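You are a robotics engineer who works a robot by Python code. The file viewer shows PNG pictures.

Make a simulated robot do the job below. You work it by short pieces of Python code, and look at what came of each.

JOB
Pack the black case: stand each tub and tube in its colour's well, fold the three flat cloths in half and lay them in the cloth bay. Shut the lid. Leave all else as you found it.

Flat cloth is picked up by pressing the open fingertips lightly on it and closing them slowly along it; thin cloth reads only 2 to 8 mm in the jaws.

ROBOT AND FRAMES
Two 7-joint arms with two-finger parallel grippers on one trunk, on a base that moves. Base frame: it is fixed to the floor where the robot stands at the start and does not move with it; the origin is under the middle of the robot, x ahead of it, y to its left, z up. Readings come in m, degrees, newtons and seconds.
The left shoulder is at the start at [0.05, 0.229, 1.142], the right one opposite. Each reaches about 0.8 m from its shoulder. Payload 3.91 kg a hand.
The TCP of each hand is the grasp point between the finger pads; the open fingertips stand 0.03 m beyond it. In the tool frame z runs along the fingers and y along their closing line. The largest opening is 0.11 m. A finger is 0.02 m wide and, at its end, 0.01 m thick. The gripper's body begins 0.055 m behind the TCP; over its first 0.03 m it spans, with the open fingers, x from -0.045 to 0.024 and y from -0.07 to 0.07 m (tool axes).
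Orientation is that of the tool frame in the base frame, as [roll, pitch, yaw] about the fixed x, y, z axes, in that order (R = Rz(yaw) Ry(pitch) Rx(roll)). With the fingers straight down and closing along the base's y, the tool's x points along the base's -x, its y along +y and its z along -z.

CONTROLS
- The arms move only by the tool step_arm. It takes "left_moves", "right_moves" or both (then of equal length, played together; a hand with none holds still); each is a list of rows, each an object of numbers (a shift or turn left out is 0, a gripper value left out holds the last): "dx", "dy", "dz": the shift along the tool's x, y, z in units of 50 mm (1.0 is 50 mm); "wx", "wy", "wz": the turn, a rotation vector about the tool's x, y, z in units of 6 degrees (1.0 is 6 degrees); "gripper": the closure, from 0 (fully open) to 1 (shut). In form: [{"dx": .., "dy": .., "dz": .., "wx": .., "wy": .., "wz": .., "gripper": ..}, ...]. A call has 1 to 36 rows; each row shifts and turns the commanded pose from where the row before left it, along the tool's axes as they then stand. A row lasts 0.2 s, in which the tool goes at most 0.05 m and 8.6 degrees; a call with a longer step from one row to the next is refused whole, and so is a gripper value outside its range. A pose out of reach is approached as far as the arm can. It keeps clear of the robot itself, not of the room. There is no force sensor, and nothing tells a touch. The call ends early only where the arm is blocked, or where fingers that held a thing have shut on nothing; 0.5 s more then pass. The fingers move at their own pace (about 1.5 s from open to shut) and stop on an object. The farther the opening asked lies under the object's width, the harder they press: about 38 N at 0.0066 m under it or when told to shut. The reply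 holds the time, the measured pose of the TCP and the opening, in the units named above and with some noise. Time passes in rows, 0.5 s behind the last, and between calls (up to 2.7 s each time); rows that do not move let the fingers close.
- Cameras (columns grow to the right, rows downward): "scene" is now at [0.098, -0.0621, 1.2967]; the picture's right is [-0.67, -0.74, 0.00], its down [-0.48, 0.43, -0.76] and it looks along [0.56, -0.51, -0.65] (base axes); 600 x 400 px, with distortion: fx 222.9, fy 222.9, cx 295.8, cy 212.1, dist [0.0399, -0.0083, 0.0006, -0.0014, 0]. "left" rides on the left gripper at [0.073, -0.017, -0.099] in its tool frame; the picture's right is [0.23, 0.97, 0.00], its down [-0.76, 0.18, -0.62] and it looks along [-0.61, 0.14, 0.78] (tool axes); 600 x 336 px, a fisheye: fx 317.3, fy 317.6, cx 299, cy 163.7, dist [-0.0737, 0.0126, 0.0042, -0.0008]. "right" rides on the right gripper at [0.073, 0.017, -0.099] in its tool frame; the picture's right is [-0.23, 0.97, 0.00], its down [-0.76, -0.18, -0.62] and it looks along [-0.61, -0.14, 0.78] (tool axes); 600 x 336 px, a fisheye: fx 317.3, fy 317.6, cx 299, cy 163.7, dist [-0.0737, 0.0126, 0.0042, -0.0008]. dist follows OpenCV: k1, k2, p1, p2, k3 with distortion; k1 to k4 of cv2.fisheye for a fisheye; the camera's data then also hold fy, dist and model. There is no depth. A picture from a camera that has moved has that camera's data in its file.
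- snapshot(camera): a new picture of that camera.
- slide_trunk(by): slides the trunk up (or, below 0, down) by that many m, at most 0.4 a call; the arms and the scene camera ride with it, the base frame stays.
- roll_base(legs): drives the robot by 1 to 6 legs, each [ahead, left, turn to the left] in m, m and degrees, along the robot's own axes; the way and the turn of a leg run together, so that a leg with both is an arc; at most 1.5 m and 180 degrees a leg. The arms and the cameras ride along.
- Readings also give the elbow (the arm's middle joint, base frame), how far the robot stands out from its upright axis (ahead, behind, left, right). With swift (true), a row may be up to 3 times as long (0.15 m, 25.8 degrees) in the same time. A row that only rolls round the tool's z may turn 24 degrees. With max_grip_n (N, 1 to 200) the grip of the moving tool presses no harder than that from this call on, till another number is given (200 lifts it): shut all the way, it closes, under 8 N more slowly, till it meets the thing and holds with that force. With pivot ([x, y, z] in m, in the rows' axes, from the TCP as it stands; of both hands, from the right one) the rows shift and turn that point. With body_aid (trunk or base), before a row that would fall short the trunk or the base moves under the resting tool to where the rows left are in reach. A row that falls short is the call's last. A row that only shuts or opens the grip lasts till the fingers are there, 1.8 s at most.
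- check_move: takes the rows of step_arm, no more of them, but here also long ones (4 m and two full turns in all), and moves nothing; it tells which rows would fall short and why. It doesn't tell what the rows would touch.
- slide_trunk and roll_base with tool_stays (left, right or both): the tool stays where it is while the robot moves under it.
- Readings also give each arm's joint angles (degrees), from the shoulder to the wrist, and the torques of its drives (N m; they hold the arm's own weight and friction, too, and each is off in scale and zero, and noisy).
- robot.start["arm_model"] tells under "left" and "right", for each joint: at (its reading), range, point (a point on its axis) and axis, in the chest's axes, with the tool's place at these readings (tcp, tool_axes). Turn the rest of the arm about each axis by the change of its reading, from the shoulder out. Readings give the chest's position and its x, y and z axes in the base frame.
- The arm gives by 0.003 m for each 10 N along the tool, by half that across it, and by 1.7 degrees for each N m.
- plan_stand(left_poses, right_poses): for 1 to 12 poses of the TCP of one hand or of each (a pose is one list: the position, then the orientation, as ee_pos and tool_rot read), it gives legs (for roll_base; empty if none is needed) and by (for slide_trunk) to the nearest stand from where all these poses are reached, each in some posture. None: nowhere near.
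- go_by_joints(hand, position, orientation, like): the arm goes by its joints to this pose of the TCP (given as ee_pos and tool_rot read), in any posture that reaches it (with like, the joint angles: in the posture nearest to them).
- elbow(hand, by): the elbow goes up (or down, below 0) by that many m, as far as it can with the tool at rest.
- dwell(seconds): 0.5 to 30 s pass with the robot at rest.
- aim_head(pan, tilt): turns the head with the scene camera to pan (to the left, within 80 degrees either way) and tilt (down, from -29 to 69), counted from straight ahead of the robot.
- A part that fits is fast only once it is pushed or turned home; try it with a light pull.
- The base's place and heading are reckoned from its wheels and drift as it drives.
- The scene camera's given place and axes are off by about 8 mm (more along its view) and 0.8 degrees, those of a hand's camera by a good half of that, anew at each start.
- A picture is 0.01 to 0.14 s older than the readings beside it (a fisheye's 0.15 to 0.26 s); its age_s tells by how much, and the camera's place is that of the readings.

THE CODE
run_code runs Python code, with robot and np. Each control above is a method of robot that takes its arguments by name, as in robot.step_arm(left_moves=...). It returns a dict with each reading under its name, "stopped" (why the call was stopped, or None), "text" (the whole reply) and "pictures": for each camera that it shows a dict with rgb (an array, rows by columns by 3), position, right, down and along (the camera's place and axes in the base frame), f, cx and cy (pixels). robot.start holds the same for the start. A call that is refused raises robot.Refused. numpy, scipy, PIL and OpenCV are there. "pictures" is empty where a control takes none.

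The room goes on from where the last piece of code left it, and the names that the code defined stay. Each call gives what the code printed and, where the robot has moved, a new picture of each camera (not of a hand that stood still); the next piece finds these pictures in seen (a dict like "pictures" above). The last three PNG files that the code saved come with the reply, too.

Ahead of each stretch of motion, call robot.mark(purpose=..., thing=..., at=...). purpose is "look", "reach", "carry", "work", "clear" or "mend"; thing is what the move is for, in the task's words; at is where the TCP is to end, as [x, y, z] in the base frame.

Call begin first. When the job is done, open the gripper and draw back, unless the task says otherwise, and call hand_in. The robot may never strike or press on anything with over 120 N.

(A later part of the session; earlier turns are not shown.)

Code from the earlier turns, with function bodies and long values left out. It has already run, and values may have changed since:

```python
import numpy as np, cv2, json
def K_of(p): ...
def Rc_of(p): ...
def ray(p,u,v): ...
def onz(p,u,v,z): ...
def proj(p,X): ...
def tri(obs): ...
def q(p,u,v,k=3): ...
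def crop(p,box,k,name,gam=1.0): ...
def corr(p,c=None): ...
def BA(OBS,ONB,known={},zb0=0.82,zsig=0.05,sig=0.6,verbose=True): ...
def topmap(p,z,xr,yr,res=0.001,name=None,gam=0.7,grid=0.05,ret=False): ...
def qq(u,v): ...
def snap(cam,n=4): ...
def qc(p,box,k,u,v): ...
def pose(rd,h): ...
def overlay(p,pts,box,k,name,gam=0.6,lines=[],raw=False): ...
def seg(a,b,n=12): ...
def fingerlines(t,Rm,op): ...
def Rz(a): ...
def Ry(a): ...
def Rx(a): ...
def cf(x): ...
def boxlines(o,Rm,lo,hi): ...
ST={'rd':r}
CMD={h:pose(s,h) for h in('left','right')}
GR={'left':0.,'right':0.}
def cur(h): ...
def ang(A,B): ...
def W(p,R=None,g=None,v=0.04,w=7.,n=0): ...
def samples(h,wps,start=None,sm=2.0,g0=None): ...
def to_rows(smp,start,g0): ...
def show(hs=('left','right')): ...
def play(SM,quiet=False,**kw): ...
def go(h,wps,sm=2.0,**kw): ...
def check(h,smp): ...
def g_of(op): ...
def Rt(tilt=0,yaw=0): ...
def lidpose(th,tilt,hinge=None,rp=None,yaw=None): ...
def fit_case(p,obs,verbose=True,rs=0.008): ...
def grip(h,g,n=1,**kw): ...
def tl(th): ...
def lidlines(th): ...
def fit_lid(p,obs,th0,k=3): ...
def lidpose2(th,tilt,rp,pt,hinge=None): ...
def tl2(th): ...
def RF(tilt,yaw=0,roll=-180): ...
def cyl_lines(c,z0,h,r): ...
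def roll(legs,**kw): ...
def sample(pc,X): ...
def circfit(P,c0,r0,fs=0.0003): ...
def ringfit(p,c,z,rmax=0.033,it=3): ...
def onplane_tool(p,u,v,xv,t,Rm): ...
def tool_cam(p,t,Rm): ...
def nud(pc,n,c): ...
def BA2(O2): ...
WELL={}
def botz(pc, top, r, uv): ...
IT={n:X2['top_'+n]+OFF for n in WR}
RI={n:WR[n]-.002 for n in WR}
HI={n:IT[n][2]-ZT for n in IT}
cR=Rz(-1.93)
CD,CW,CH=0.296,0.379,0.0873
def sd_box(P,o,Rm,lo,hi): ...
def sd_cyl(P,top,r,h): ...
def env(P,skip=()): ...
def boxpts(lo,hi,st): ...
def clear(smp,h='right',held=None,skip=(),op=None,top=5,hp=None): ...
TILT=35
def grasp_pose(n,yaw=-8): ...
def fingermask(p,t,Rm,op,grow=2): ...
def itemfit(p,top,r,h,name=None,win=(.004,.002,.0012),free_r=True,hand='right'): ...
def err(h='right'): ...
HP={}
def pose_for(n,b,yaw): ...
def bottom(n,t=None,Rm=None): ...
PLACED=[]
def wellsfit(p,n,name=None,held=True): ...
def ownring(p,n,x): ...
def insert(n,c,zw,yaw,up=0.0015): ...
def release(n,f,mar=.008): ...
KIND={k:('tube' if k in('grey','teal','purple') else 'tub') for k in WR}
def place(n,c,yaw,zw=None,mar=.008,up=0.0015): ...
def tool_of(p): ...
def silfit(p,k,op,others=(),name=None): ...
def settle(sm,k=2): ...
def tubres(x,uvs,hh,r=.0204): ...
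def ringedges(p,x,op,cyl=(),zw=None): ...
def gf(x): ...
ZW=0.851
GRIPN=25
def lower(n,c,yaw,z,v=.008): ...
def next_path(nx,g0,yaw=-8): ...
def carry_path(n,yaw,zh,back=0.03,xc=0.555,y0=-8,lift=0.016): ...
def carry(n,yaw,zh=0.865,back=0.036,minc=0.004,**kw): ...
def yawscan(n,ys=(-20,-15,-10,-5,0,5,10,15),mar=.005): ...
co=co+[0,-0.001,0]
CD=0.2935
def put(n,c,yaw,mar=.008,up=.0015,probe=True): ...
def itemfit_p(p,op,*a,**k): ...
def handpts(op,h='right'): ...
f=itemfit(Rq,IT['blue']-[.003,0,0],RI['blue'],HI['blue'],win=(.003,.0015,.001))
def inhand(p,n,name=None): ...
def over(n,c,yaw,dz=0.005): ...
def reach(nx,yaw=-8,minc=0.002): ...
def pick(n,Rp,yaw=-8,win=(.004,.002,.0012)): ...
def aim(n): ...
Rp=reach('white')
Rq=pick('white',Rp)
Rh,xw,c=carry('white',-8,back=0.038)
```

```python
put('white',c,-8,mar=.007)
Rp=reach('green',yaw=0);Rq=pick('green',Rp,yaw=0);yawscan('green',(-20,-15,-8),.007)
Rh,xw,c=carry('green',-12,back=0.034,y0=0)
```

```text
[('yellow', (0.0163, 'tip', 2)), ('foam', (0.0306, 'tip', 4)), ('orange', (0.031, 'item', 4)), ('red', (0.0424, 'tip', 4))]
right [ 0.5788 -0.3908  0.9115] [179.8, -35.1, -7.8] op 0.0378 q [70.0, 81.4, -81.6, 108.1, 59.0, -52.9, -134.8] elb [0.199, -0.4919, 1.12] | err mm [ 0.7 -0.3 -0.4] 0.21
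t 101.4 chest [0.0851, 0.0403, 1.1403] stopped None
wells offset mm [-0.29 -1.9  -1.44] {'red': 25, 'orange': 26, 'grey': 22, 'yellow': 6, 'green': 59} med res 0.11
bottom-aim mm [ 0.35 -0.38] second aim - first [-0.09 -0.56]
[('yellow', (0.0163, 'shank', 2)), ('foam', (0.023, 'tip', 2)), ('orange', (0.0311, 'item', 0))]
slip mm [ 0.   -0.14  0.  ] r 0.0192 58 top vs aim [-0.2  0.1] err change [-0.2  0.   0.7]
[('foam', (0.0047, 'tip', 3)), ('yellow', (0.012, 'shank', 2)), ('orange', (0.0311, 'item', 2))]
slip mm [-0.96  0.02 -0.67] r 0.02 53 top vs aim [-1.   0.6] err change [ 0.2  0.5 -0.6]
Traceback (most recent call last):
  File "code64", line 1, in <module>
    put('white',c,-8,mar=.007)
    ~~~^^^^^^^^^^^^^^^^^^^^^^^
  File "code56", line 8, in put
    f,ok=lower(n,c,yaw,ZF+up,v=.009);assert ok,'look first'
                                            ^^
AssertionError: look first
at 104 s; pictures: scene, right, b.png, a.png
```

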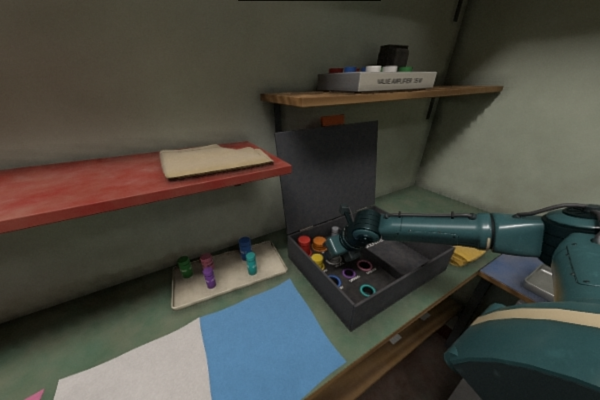

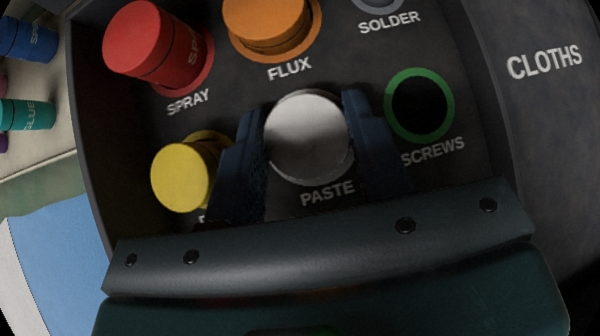

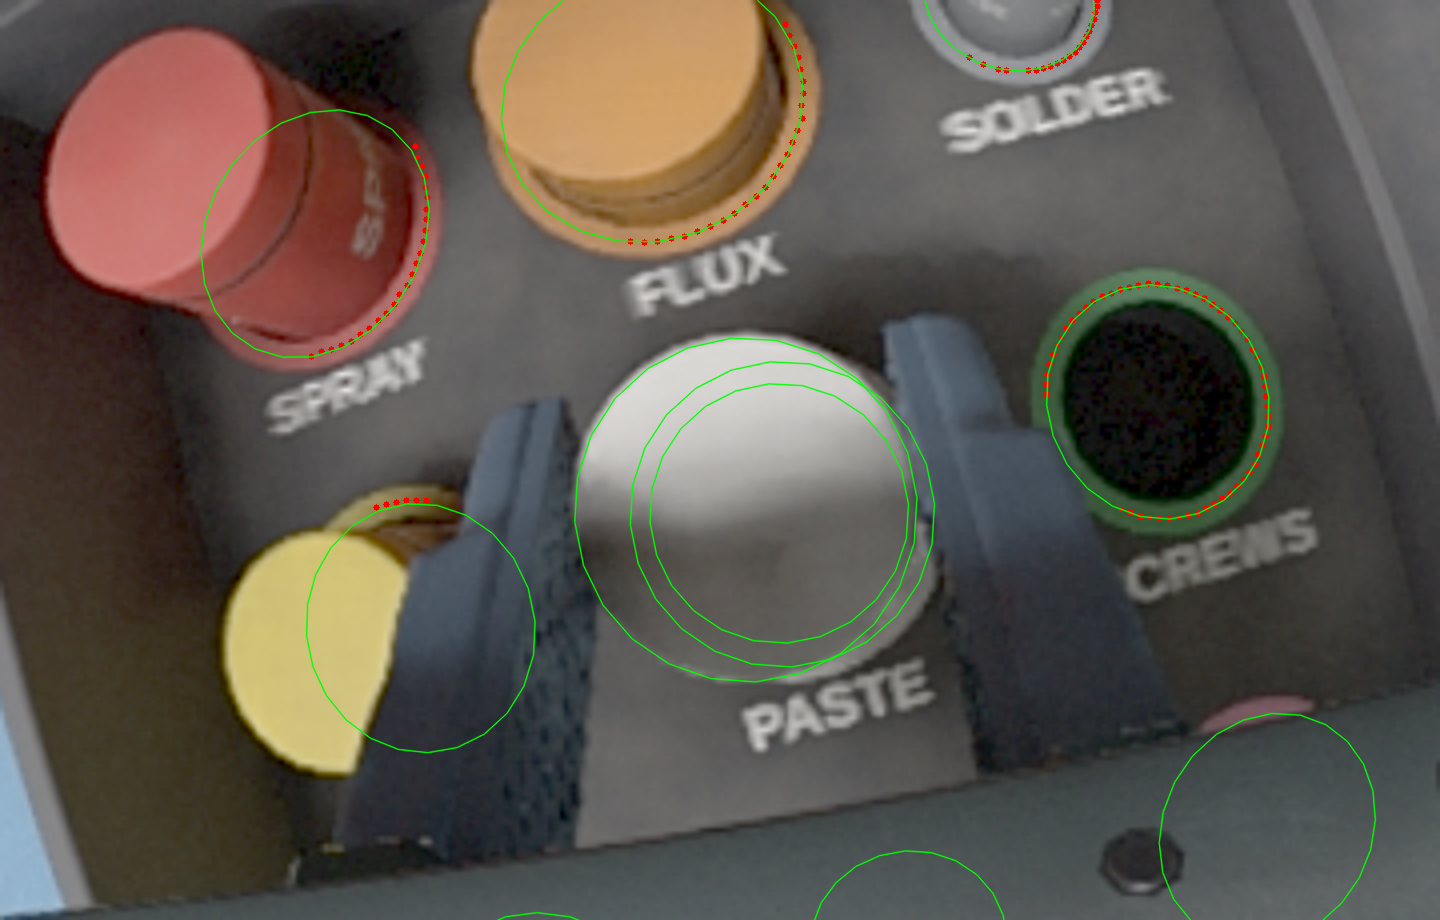

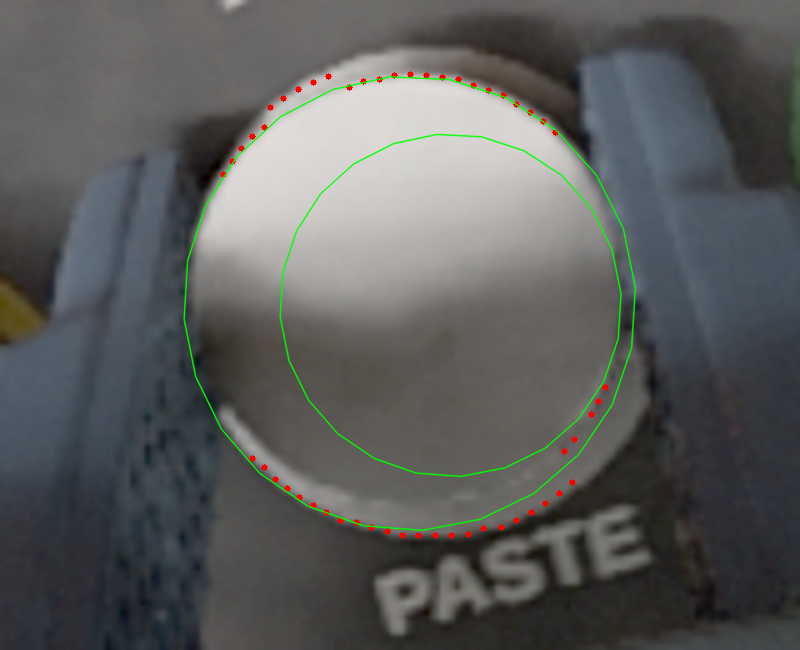

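```python
def lower(n,c,yaw,z,v=.008):
    e=err();sm=samples('right',[W(pose_for(n,[*c,z],yaw)[0]-e,v=v)],sm=1.2);print(clear(sm,held=n,skip=(n,),op=2*RI[n],hp=HP[n],top=3))
    play({'right':sm},quiet=True);Ri=snap('right');t,Rm=tool_of(Ri)
    f=itemfit_p(Ri,2*RI[n],t+Rm@HP[n],RI[n],HI[n],'a.png',win=(.0018,.001,.0008));sl=Rm.T@(f[0]-t)-HP[n];de=err()-e
    print('slip mm',np.round(sl*1000,2),'r',round(f[1],4),f[2],round(f[3]*1000,2),'top vs aim',np.round((f[0][:2]-c)*1000,1),'err change',np.round(de*1000,1))
    ok=np.linalg.norm(sl)<0.0008 and np.linalg.norm(de)<0.0016 and abs(f[1]-RI[n])<0.0006 and f[3]<.00025
    return f,ok
t,Rm=cur('right');release('white',(t+Rm@HP['white'],),.007)
Rp=reach('green',yaw=0);Rq=pick('green',Rp,yaw=0);yawscan('green',(-20,-15,-8),.007)
Rh,xw,c=carry('green',-12,back=0.034,y0=0)
```

```text
opened to 0.0448
19 [('white', (0.0032, 'tip', 0)), ('green', (0.0037, 'tip', 21)), ('yellow', (0.0089, 'shank', 0)), ('foam', (0.0096, 'tip', 0)), ('pink', (0.0128, 'tip', 24)), ('wall L', (0.0146, 'tip', 4))] every row is in reach
right [ 0.7466 -0.0006  0.9064] [179.7, -34.9, 0.1] op 0.0409 q [78.1, 10.3, -84.4, 62.5, 48.7, -67.5, -121.5] elb [0.438, -0.224, 1.0791] | err mm [0.6 0.1 0. ] 0.28
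t 108.4 chest [0.0849, 0.0402, 1.14] stopped None
fit [-1.0016 -1.8799  0.    ] (np.float64(0.014251364824982182), 56, 9.625496323464704e-05)
[('green', (0.0029, 'tip', 1)), ('pink', (0.0108, 'tip', 3)), ('purple', (0.0272, 'motor', 3)), ('bench', (0.0405, 'tip', 3))]
right [ 0.7775 -0.0075  0.8942] [179.8, -34.9, 0.1] op 0.0283 q [77.6, 5.7, -83.5, 49.6, 50.5, -62.0, -128.7] elb [0.4391, -0.1989, 1.0759] | err mm [ 0.4 -0.3 -0.1] 0.19
t 110.5 chest [0.0849, 0.0402, 1.14] stopped None
in hand [0.0037 0.0003 0.009 ] (np.float64(0.014208826189058001), 49, 8.37310824245846e-05) shift [ 0.0222 -0.637   0.    ]
-20 [('divider', (0.0033, 'tip', 0)), ('white', (0.0128, 'tip', 0)), ('foam', (0.0165, 'tip', 0))]
-15 [('divider', (0.0041, 'tip', 0)), ('white', (0.0126, 'tip', 0)), ('foam', (0.0165, 'tip', 0))]
-8 [('divider', (0.0056, 'tip', 0)), ('white', (0.0127, 'tip', 0)), ('foam', (0.0165, 'tip', 0))]
22 [('wall L', (0.0158, 'item', 14)), ('pink', (0.0169, 'tip', 0)), ('red shelf', (0.0194, 'camera', 13)), ('purple', (0.0222, 'tip', 4)), ('divider', (0.0265, 'item', 21)), ('white', (0.0281, 'item', 20))]
every row is in reach
right [ 0.5436 -0.4421  0.9316] [-179.8, -35.0, -12.2] op 0.028 q [69.9, 90.8, -80.1, 109.8, 64.5, -51.6, -139.1] elb [0.1509, -0.4989, 1.1389] | err mm [ 0.8 -0.1 -0.7] 0.18
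t 115.4 chest [0.0852, 0.0403, 1.1408] stopped None
slip [-0.17  0.08 -0.12] (np.float64(0.014100925401546753), 48, 7.765894494365412e-05)
wells offset mm [-0.4  -0.82 -0.09] {'orange': 22, 'grey': 21, 'yellow': 31, 'white': 8, 'green': 43, 'pink': 16} med res 0.12
own ring [ 0.09 -0.01] 71
aim vs model mm [-0.91 -1.22]
at 115 s; pictures: scene, right, c.png, a.png, b.png
```

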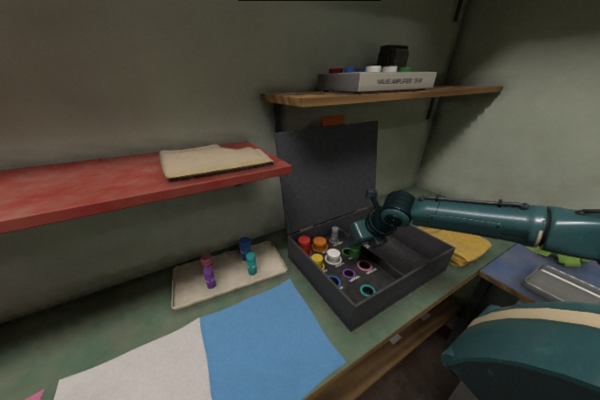

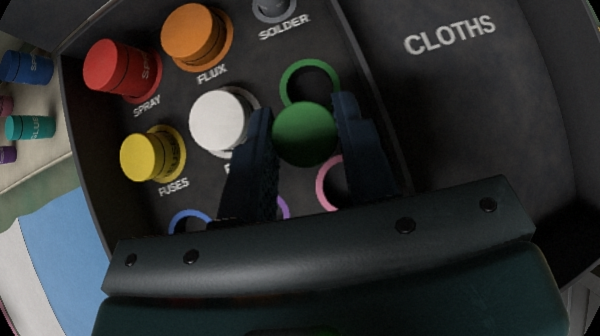

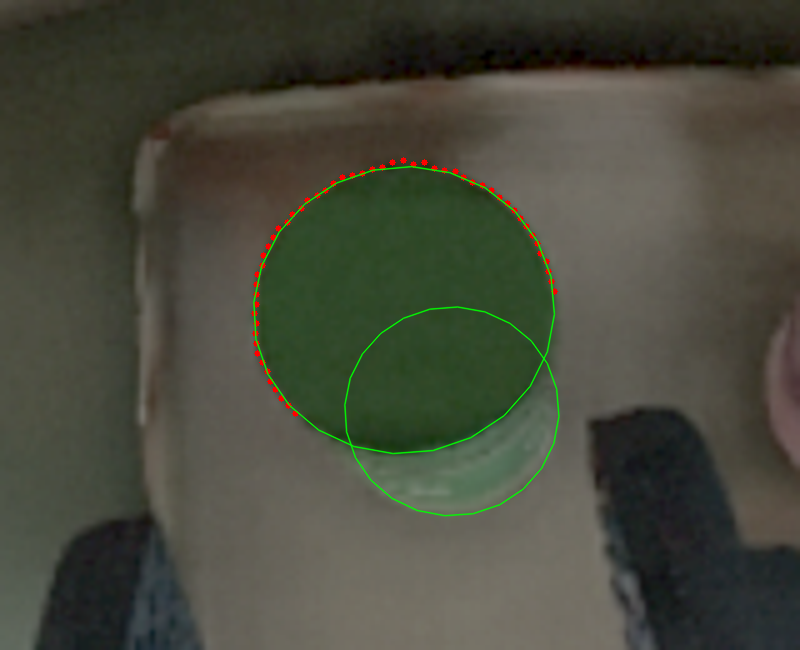

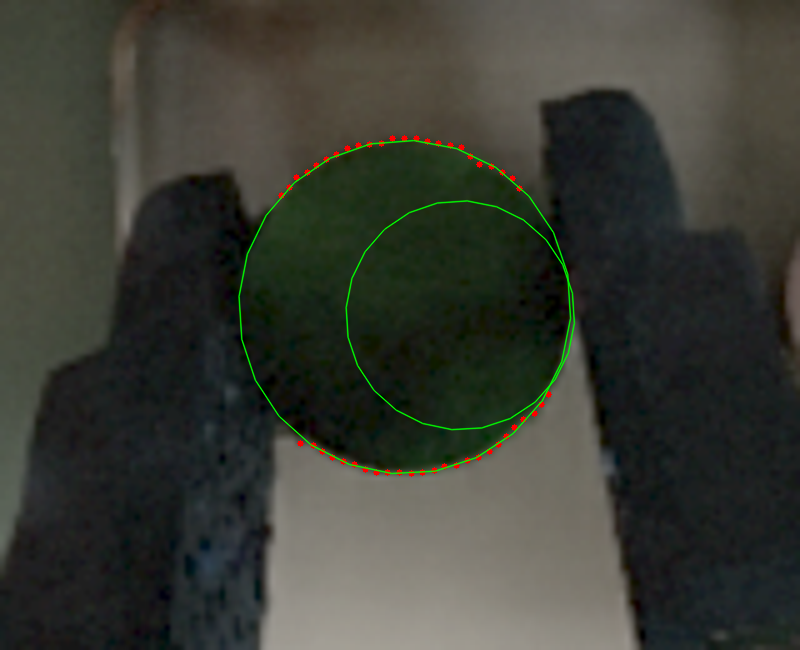

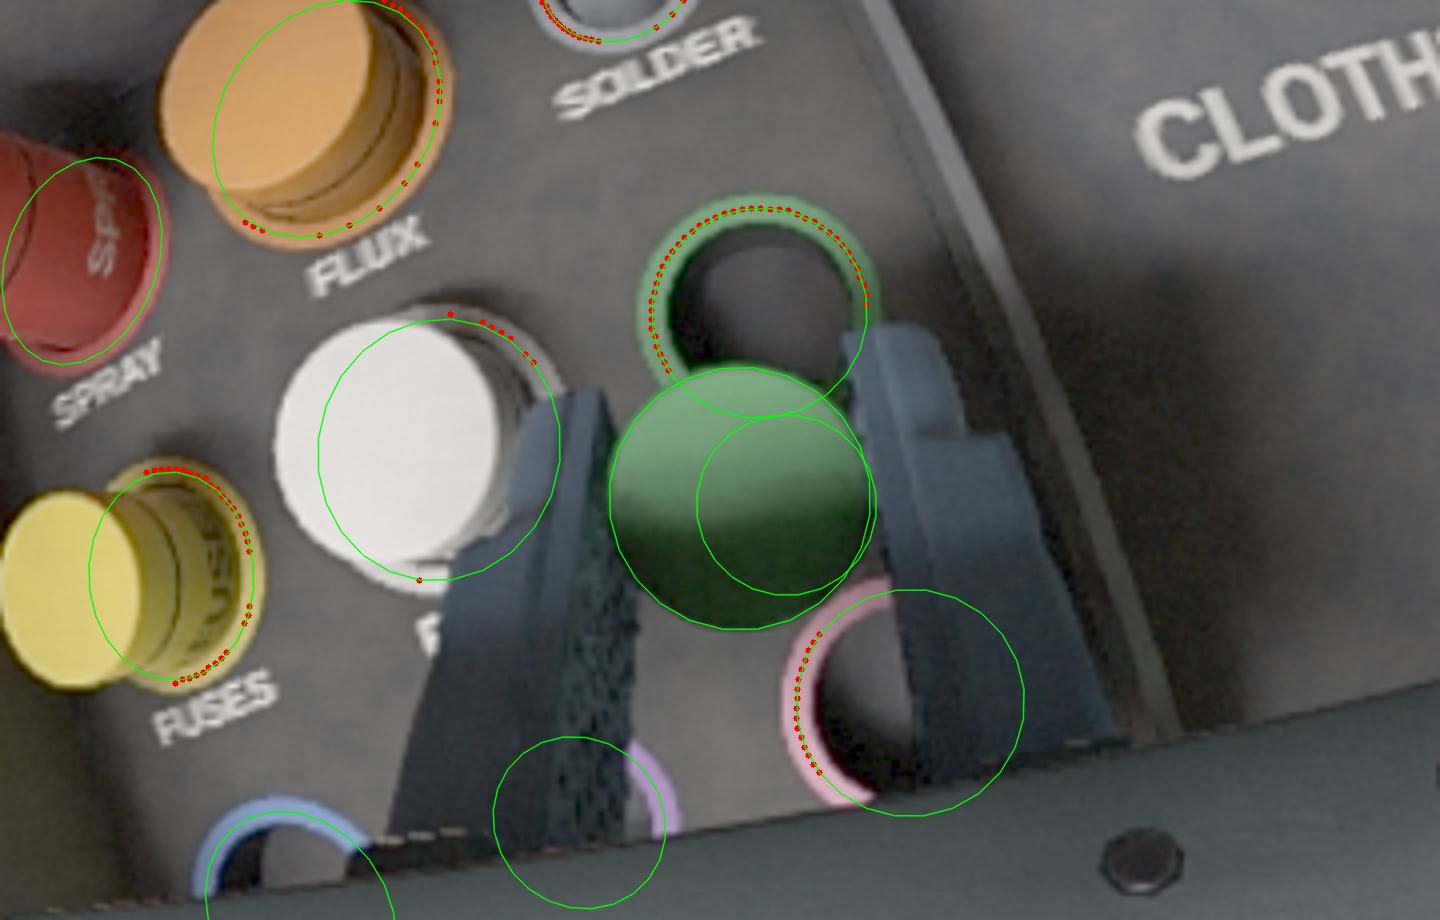

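```python
put('green',c,-12,mar=.006)
IT['purple']=IT['purple']+[-.0015,0,0]
Rp=reach('purple');Rq=pick('purple',Rp);yawscan('purple',(-8,),.008)
Rh,xw,c=carry('purple',-6,back=0.032)
```

```text
[('divider', (0.0157, 'tip', 4)), ('white', (0.0261, 'tip', 4)), ('foam', (0.0427, 'tip', 4)), ('grey', (0.0428, 'tip', 4))]
right [ 0.5755 -0.45    0.924 ] [-179.8, -35.0, -12.2] op 0.028 q [69.6, 85.1, -79.3, 102.0, 65.5, -51.3, -142.0] elb [0.1801, -0.4961, 1.1279] | err mm [ 1.   0.1 -0. ] 0.18
t 116.7 chest [0.0852, 0.0403, 1.1408] stopped None
wells offset mm [ 0.23 -1.25  0.13] {'orange': 25, 'grey': 14, 'yellow': 37, 'white': 5} med res 0.11
bottom-aim mm [0.22 0.25] second aim - first [ 0.6  -0.37]
[('divider', (0.0101, 'tip', 2)), ('white', (0.0212, 'tip', 2)), ('foam', (0.034, 'tip', 2))]
slip mm [-0.04 -0.06 -0.02] r 0.0141 48 0.03 top vs aim [ 0.  -0.4] err change [ 0.  -0.5 -0.3]
[('divider', (0.0071, 'tip', 2)), ('foam', (0.0169, 'tip', 3)), ('white', (0.0171, 'tip', 3))]
slip mm [ 0.01 -0.11  0.  ] r 0.0141 48 0.09 top vs aim [ 0.2 -0.1] err change [ 0.  -0.2 -0.1]
opened to 0.0342
16 [('green', (0.0024, 'tip', 0)), ('divider', (0.0053, 'tip', 0)), ('purple', (0.008, 'tip', 18)), ('white', (0.0143, 'tip', 0)), ('wall L', (0.0173, 'tip', 7)), ('foam', (0.022, 'tip', 0))] every row is in reach
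right [ 0.6796 -0.0489  0.9211] [-179.9, -34.8, -8.0] op 0.04 q [78.8, 23.7, -85.9, 87.6, 46.3, -78.9, -104.6] elb [0.4219, -0.294, 1.0858] | err mm [ 0.2 -0.1 -0.6] 0.22
t 123.0 chest [0.0851, 0.0403, 1.141] stopped None
fit [-1.4068 -0.4875  0.    ] (np.float64(0.011467025529326732), 57, 9.630818153938923e-05)
[('purple', (0.0076, 'tip', 1)), ('red shelf', (0.0319, 'wrist', 0)), ('bench', (0.0389, 'tip', 3)), ('pink', (0.0436, 'tip', 3))]
right [ 0.6992 -0.0521  0.8927] [-179.9, -34.8, -8.0] op 0.023 q [76.5, 21.8, -86.9, 81.1, 44.7, -74.1, -106.7] elb [0.423, -0.2851, 1.0728] | err mm [ 1.  -0.  -0.1] 0.22
t 125.3 chest [0.0851, 0.0403, 1.141] stopped None
in hand [0.003  0.     0.0092] (np.float64(0.011760786540198406), 41, 9.425848479087916e-05) shift [ 0.5228 -0.1192  0.    ]
-8 [('foam', (0.0149, 'tip', 0)), ('wall F', (0.0298, 'motor', 0)), ('wall L', (0.0334, 'body', 0))]
17 [('wall L', (0.0162, 'item', 11)), ('red shelf', (0.0387, 'wrist', 2)), ('wall F', (0.0391, 'motor', 16)), ('pink', (0.0415, 'tip', 0)), ('bench', (0.0425, 'tip', 0)), ('foam', (0.0494, 'tip', 16))]
every row is in reach
right [ 0.4771 -0.3831  0.9305] [-180.0, -35.1, -6.2] op 0.023 q [74.5, 99.9, -88.1, 128.5, 58.1, -51.0, -133.0] elb [0.1041, -0.4969, 1.1511] | err mm [ 0.6  0.3 -0.2] 0.22
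t 129.2 chest [0.0851, 0.0403, 1.1417] stopped None
slip [-0.14  0.11 -0.1 ] (np.float64(0.011619147191831788), 41, 8.655163063304994e-05)
wells offset mm [-0.17 -1.27 -0.66] {'yellow': 35, 'white': 31, 'blue': 53, 'purple': 44, 'pink': 72, 'teal': 21} med res 0.1
own ring [ 0.12 -0.03] 72
aim vs model mm [-0.63 -1.68]
at 129 s; pictures: scene, right, c.png, a.png, b.png
```

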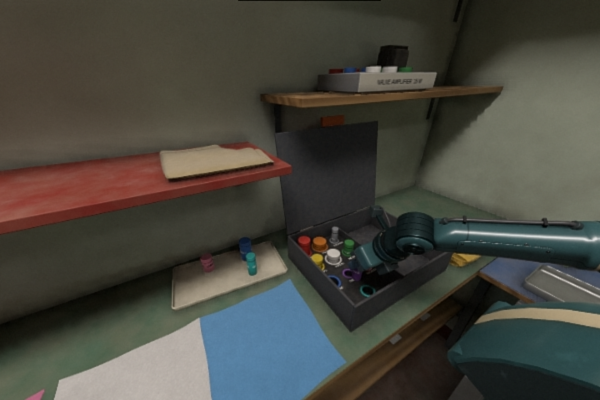

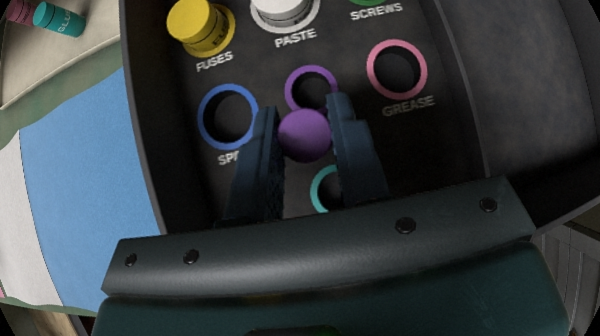

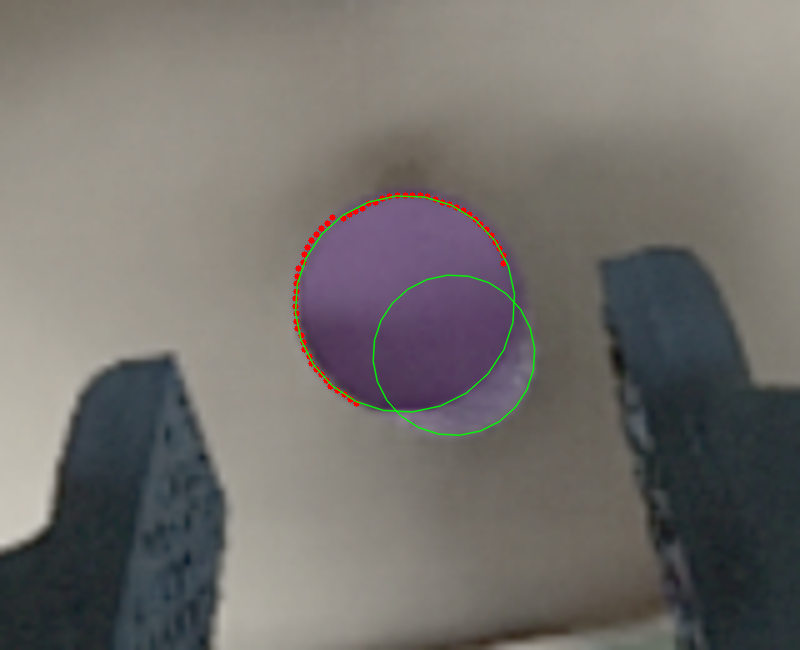

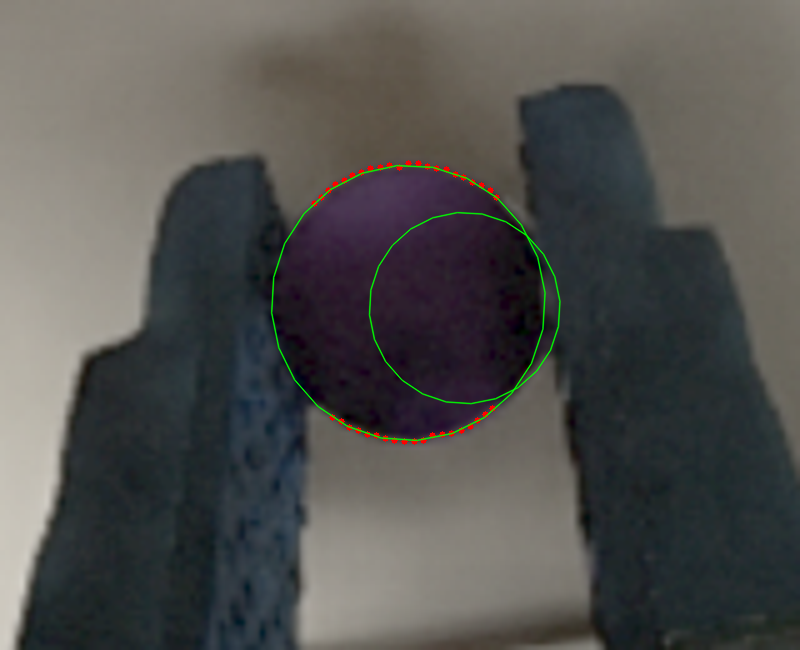

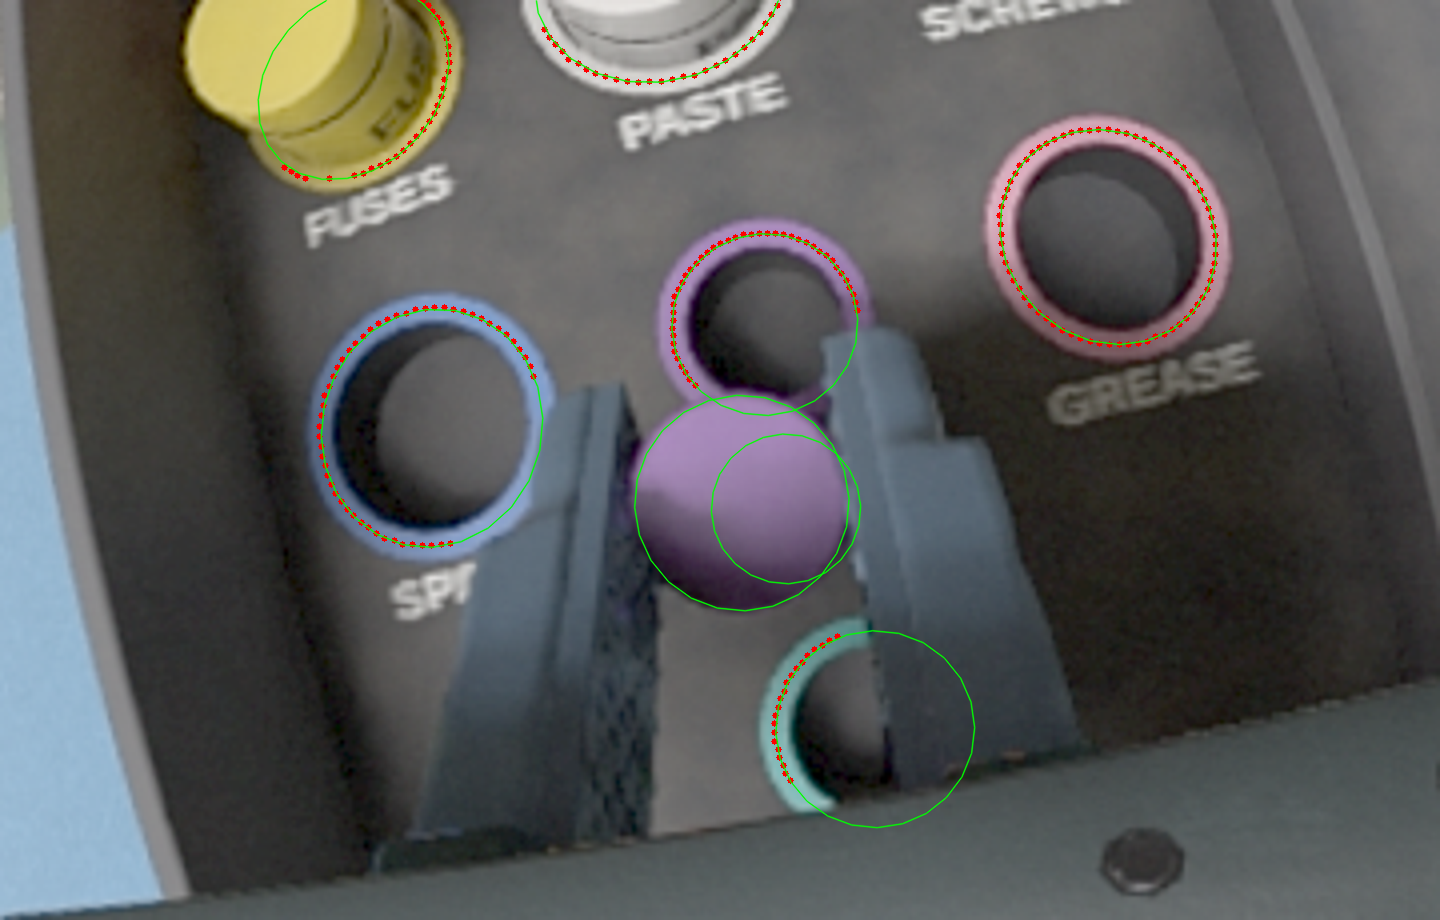

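```python
put('purple',c,-6,mar=.008)
Rp=reach('pink',yaw=-4);Rq=pick('pink',Rp,yaw=-4);yawscan('pink',(-15,-8,-2),.006)
Rh,xw,c=carry('pink',-7,back=0.034,y0=-4)
```

```text
[('wall F', (0.0387, 'motor', 0)), ('white', (0.0404, 'item', 4)), ('foam', (0.0405, 'tip', 4)), ('yellow', (0.0534, 'tip', 4))]
right [ 0.5083 -0.3884  0.9217] [-180.0, -35.1, -6.2] op 0.023 q [73.7, 94.2, -87.5, 122.0, 58.5, -50.5, -133.8] elb [0.133, -0.4991, 1.143] | err mm [ 1.1  0.3 -0.2] 0.22
t 130.6 chest [0.085, 0.0403, 1.1417] stopped None
wells offset mm [-0.03 -1.21 -1.54] {'yellow': 39, 'white': 29, 'green': 35, 'blue': 39, 'pink': 72} med res 0.1
bottom-aim mm [ 0.52 -0.04] second aim - first [0.09 0.14]
[('foam', (0.0325, 'tip', 2)), ('wall F', (0.039, 'motor', 2)), ('white', (0.04, 'tip', 2))]
slip mm [-0.03 -0.04 -0.02] r 0.0117 41 0.0 top vs aim [-0.5 -0.1] err change [-0.5 -0.3 -0.2]
[('foam', (0.0152, 'tip', 3)), ('wall F', (0.0297, 'motor', 3)), ('white', (0.0344, 'tip', 3))]
slip mm [-0.02 -0.05 -0.01] r 0.0117 41 0.1 top vs aim [-0.4 -0.3] err change [-0.3 -0.4  0.6]
opened to 0.0308
18 [('purple', (0.0037, 'tip', 0)), ('pink', (0.0059, 'tip', 20)), ('wall L', (0.0164, 'tip', 4)), ('foam', (0.0201, 'tip', 0)), ('wall F', (0.0305, 'motor', 0)), ('bench', (0.0319, 'tip', 23))] every row is in reach
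right [ 0.7381 -0.0577  0.8973] [179.9, -35.1, -4.1] op 0.0445 q [77.1, 19.2, -85.2, 70.7, 47.6, -68.0, -117.4] elb [0.4278, -0.271, 1.0759] | err mm [ 0.6  0.2 -0.5] 0.2
t 137.4 chest [0.0851, 0.0404, 1.1406] stopped None
fit [-0.4576 -1.8565  0.    ] (np.float64(0.015254731369385132), 57, 0.00010645007152948471)
[('pink', (0.005, 'tip', 1)), ('bench', (0.0324, 'tip', 3)), ('teal', (0.0458, 'body', 3)), ('back', (0.0498, 'camera', 3))]
right [ 0.7692 -0.0646  0.8862] [179.9, -35.0, -4.1] op 0.0297 q [76.6, 15.1, -84.6, 59.2, 49.3, -63.1, -123.6] elb [0.432, -0.2499, 1.0721] | err mm [ 0.1 -0.1 -0.1] 0.18
t 139.7 chest [0.0851, 0.0404, 1.1406] stopped None
in hand [0.0015 0.0001 0.0129] (np.float64(0.015274628871049701), 52, 9.690585780160882e-05) shift [-0.0962 -0.411   0.    ]
Traceback (most recent call last):
  File "code67", line 2, in <module>
    Rp=reach('pink',yaw=-4);Rq=pick('pink',Rp,yaw=-4);yawscan('pink',(-15,-8,-2),.006)
                               ~~~~^^^^^^^^^^^^^^^^^^
  File "code63", line 15, in pick
    op=ST['rd']['right_opening'];assert abs(op-2*RI[n])<0.003 and abs(HP[n][1])<0.001 and abs(f[1]-op/2)<.0004
                                        ^^^^^^^^^^^^^^^^^^^^^^^^^^^^^^^^^^^^^^^^^^^^^^^^^^^^^^^^^^^^^^^^^^^^^^
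AssertionError
at 140 s; pictures: scene, right, b.png, c.png, a.png
```

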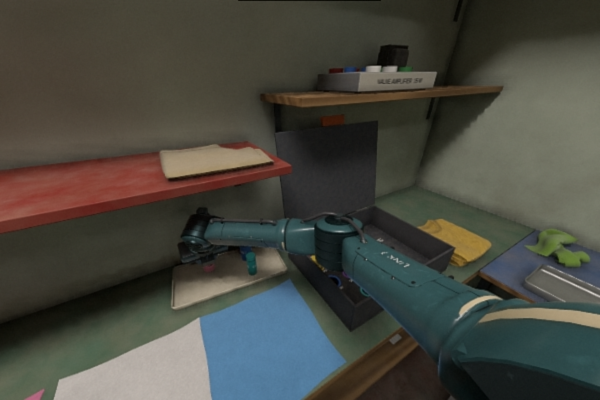

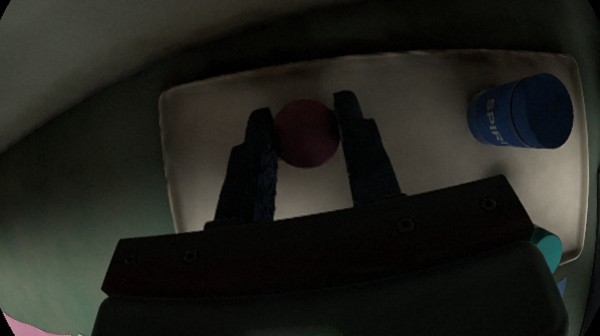

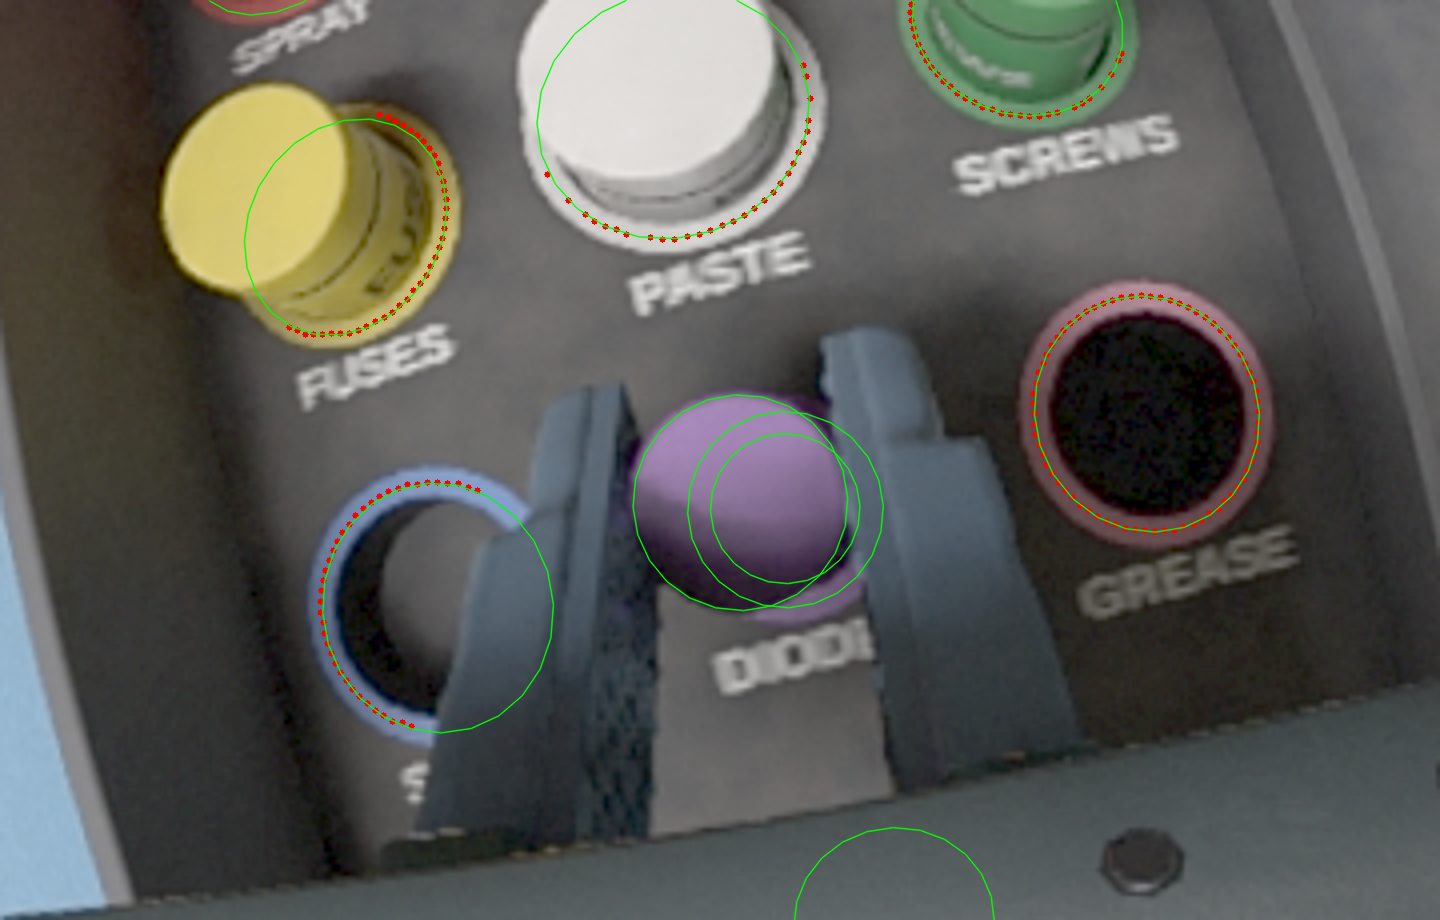

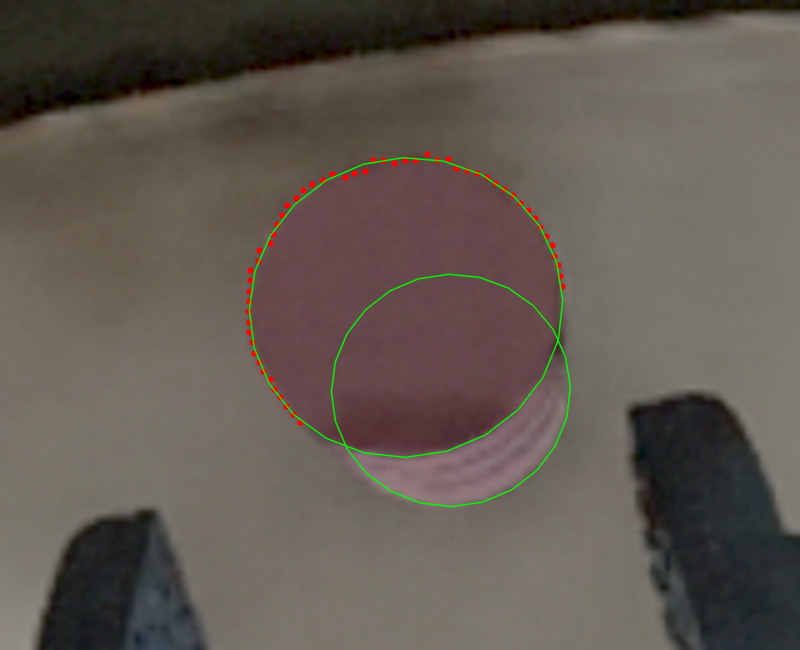

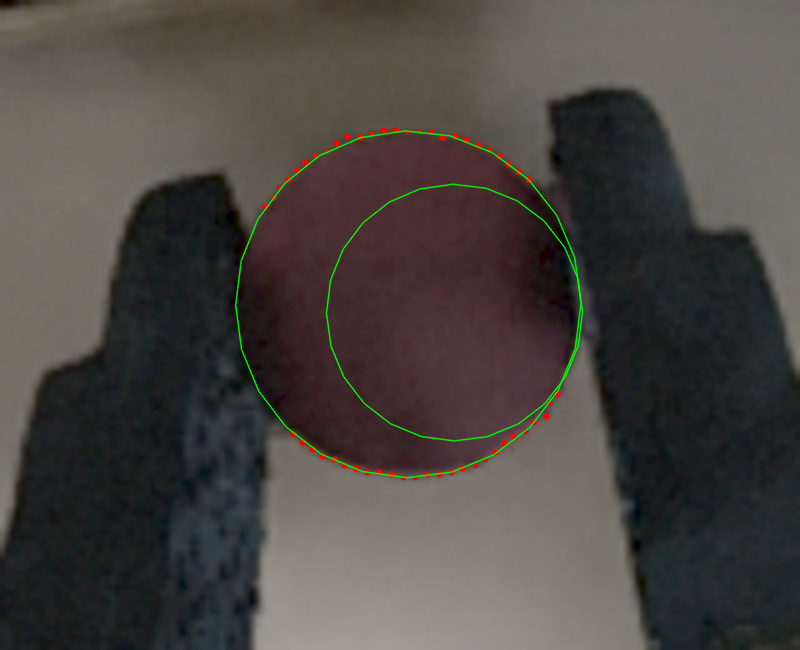

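```python
HI['pink']+=.0015;HP['pink']=HP['pink']+CMD['right'][1].T@[0,0,.0015];HP['pink'],f=inhand(snap('right'),'pink');print(HP['pink'],f[1])
yawscan('pink',(-15,-8,-2),.006)
Rh,xw,c=carry('pink',-7,back=0.034,y0=-4)
```

```text
[0.0023 0.0003 0.0116] 0.015098201154536162
-15 [('divider', (0.0037, 'tip', 0)), ('foam', (0.0085, 'tip', 0)), ('purple', (0.0131, 'shank', 0))]
-8 [('divider', (0.0041, 'shank', 0)), ('foam', (0.0085, 'tip', 0)), ('purple', (0.0144, 'shank', 0))]
-2 [('divider', (0.0023, 'shank', 0)), ('foam', (0.0085, 'tip', 0)), ('purple', (0.015, 'shank', 0))]
21 [('wall L', (0.0161, 'item', 13)), ('divider', (0.0179, 'tip', 20)), ('purple', (0.0251, 'item', 18)), ('wall F', (0.0326, 'motor', 20)), ('bench', (0.0361, 'tip', 0)), ('red shelf', (0.0402, 'wrist', 4))]
every row is in reach
right [ 0.4721 -0.4429  0.9241] [179.9, -35.1, -6.7] op 0.0297 q [76.3, 104.4, -91.2, 120.4, 66.5, -44.5, -146.7] elb [0.08, -0.494, 1.1552] | err mm [ 0.3  0.3 -0.2] 0.27
t 144.4 chest [0.0851, 0.0403, 1.1418] stopped None
slip [ 0.09 -0.13  0.06] (np.float64(0.014871671457310156), 50, 9.430871834716775e-05)
wells offset mm [-0.14 -1.52 -0.33] {'white': 26, 'green': 15, 'blue': 72, 'purple': 12, 'pink': 44} med res 0.19
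own ring [-0.07 -0.06] 74
aim vs model mm [-0.72 -1.92]
at 144 s; pictures: scene, right, b.png
```

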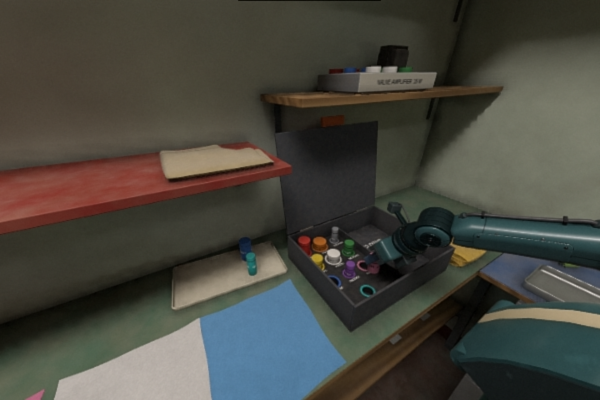

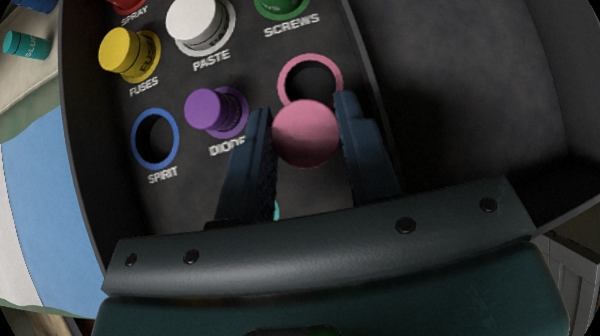

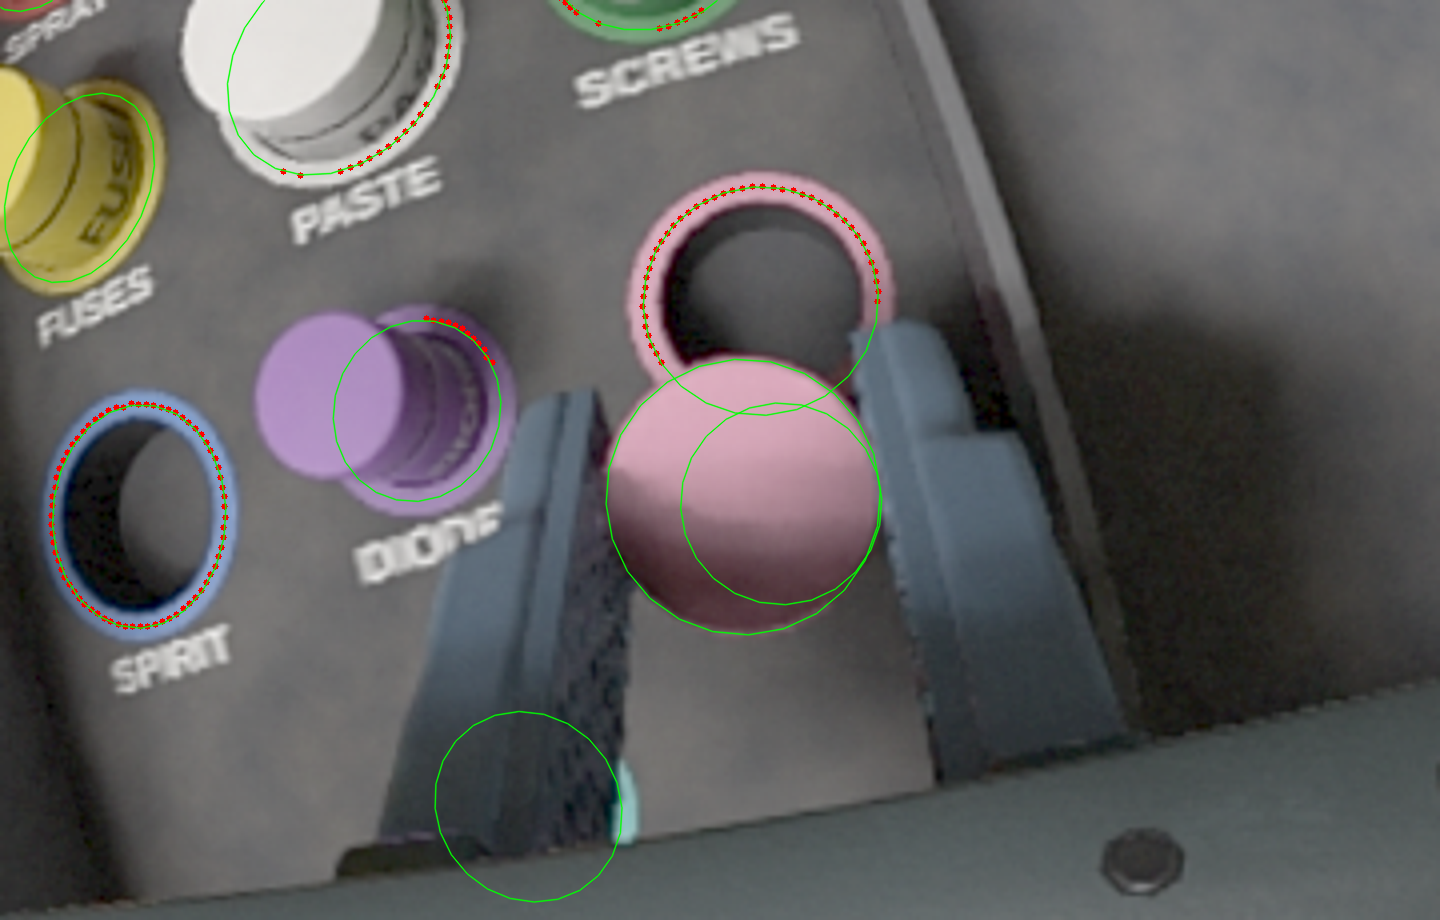

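```python
put('pink',c,-7,mar=.005)
Rp=reach('teal')
try: Rq=pick('teal',Rp)
except AssertionError: print('check',ST['rd']['right_opening']);raise
yawscan('teal',(-8,-2),.008)
Rh,xw,c=carry('teal',-4,back=0.021,xc=0.47)
```

```text
[('divider', (0.0083, 'tip', 4)), ('purple', (0.024, 'tip', 2)), ('wall F', (0.0321, 'motor', 0)), ('foam', (0.0341, 'tip', 4))]
right [ 0.5053 -0.4493  0.916 ] [180.0, -35.0, -6.7] op 0.0297 q [75.5, 98.1, -90.5, 113.7, 67.0, -44.3, -147.2] elb [0.1129, -0.4979, 1.1479] | err mm [0.8 0.3 0.6] 0.3
t 145.7 chest [0.085, 0.0403, 1.1418] stopped None
wells offset mm [ 0.1  -1.55 -0.23] {'white': 32, 'green': 29, 'blue': 72, 'purple': 9} med res 0.1
bottom-aim mm [0.55 0.07] second aim - first [0.37 0.07]
[('divider', (0.0068, 'tip', 2)), ('purple', (0.0236, 'shank', 2)), ('foam', (0.0254, 'tip', 2))]
slip mm [-0.07  0.09 -0.05] r 0.015 51 0.09 top vs aim [0.3 0. ] err change [ 0.3 -0.2  0.1]
[('divider', (0.0046, 'shank', 3)), ('foam', (0.0078, 'tip', 3)), ('purple', (0.0199, 'shank', 3))]
slip mm [-0.09  0.01 -0.06] r 0.0149 51 0.12 top vs aim [-0.3  0.3] err change [-0.3  0.2 -0.7]
opened to 0.0347
15 [('pink', (0.002, 'tip', 0)), ('divider', (0.0041, 'tip', 0)), ('teal', (0.008, 'tip', 17)), ('foam', (0.0125, 'tip', 0)), ('purple', (0.0154, 'tip', 2)), ('wall L', (0.0176, 'tip', 8))] every row is in reach
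right [ 0.6641 -0.1645  0.929 ] [-180.0, -34.9, -7.9] op 0.0409 q [78.6, 43.2, -85.0, 99.1, 49.2, -73.9, -111.4] elb [0.3709, -0.386, 1.096] | err mm [ 1.4 -0.3 -0.5] 0.14
t 151.7 chest [0.085, 0.0403, 1.1414] stopped None
fit [-0.8959  0.2425  0.    ] (np.float64(0.012514468899927569), 58, 0.00010211657750447585)
[('teal', (0.0079, 'tip', 3)), ('red shelf', (0.0294, 'wrist', 0)), ('blue', (0.0419, 'tip', 3)), ('bench', (0.0466, 'tip', 3))]
right [ 0.6811 -0.1668  0.9003] [-180.0, -34.9, -7.9] op 0.0249 q [77.4, 41.1, -87.7, 93.4, 47.9, -69.0, -111.9] elb [0.3761, -0.377, 1.088] | err mm [ 0.2 -0.2 -0.2] 0.14
t 154.0 chest [0.085, 0.0403, 1.1409] stopped None
in hand [ 0.0048 -0.      0.0091] (np.float64(0.01259174728171538), 43, 9.82642206488471e-05) shift [-0.0334 -0.1238  0.    ]
-8 [('wall F', (0.0103, 'shank', 0)), ('foam', (0.0227, 'tip', 0)), ('wall L', (0.0383, 'body', 0))]
-2 [('wall F', (0.0127, 'shank', 0)), ('foam', (0.0227, 'tip', 0)), ('purple', (0.0435, 'tip', 0))]
16 [('wall F', (0.0081, 'item', 15)), ('wall L', (0.0147, 'item', 9)), ('red shelf', (0.0361, 'wrist', 2)), ('blue', (0.0397, 'tip', 0)), ('purple', (0.05, 'item', 12)), ('bench', (0.0502, 'tip', 0))]
every row is in reach
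right [ 0.4166 -0.3829  0.938 ] [179.9, -35.2, -4.1] op 0.0249 q [77.5, 113.0, -92.3, 137.6, 60.4, -47.9, -139.6] elb [0.035, -0.4819, 1.1629] | err mm [ 0.7  0.3 -0.5] 0.27
t 157.8 chest [0.0852, 0.0404, 1.1416] stopped None
slip [0.1  0.19 0.07] (np.float64(0.012536343732608904), 43, 0.00010581858434540944)
wells offset mm [ 0.05 -1.93 -0.09] {'blue': 72, 'purple': 15, 'pink': 8, 'teal': 22} med res 0.12
own ring [0.06 0.05] 37
aim vs model mm [-0.54 -2.31]
at 158 s; pictures: scene, right, c.png, a.png, b.png
```

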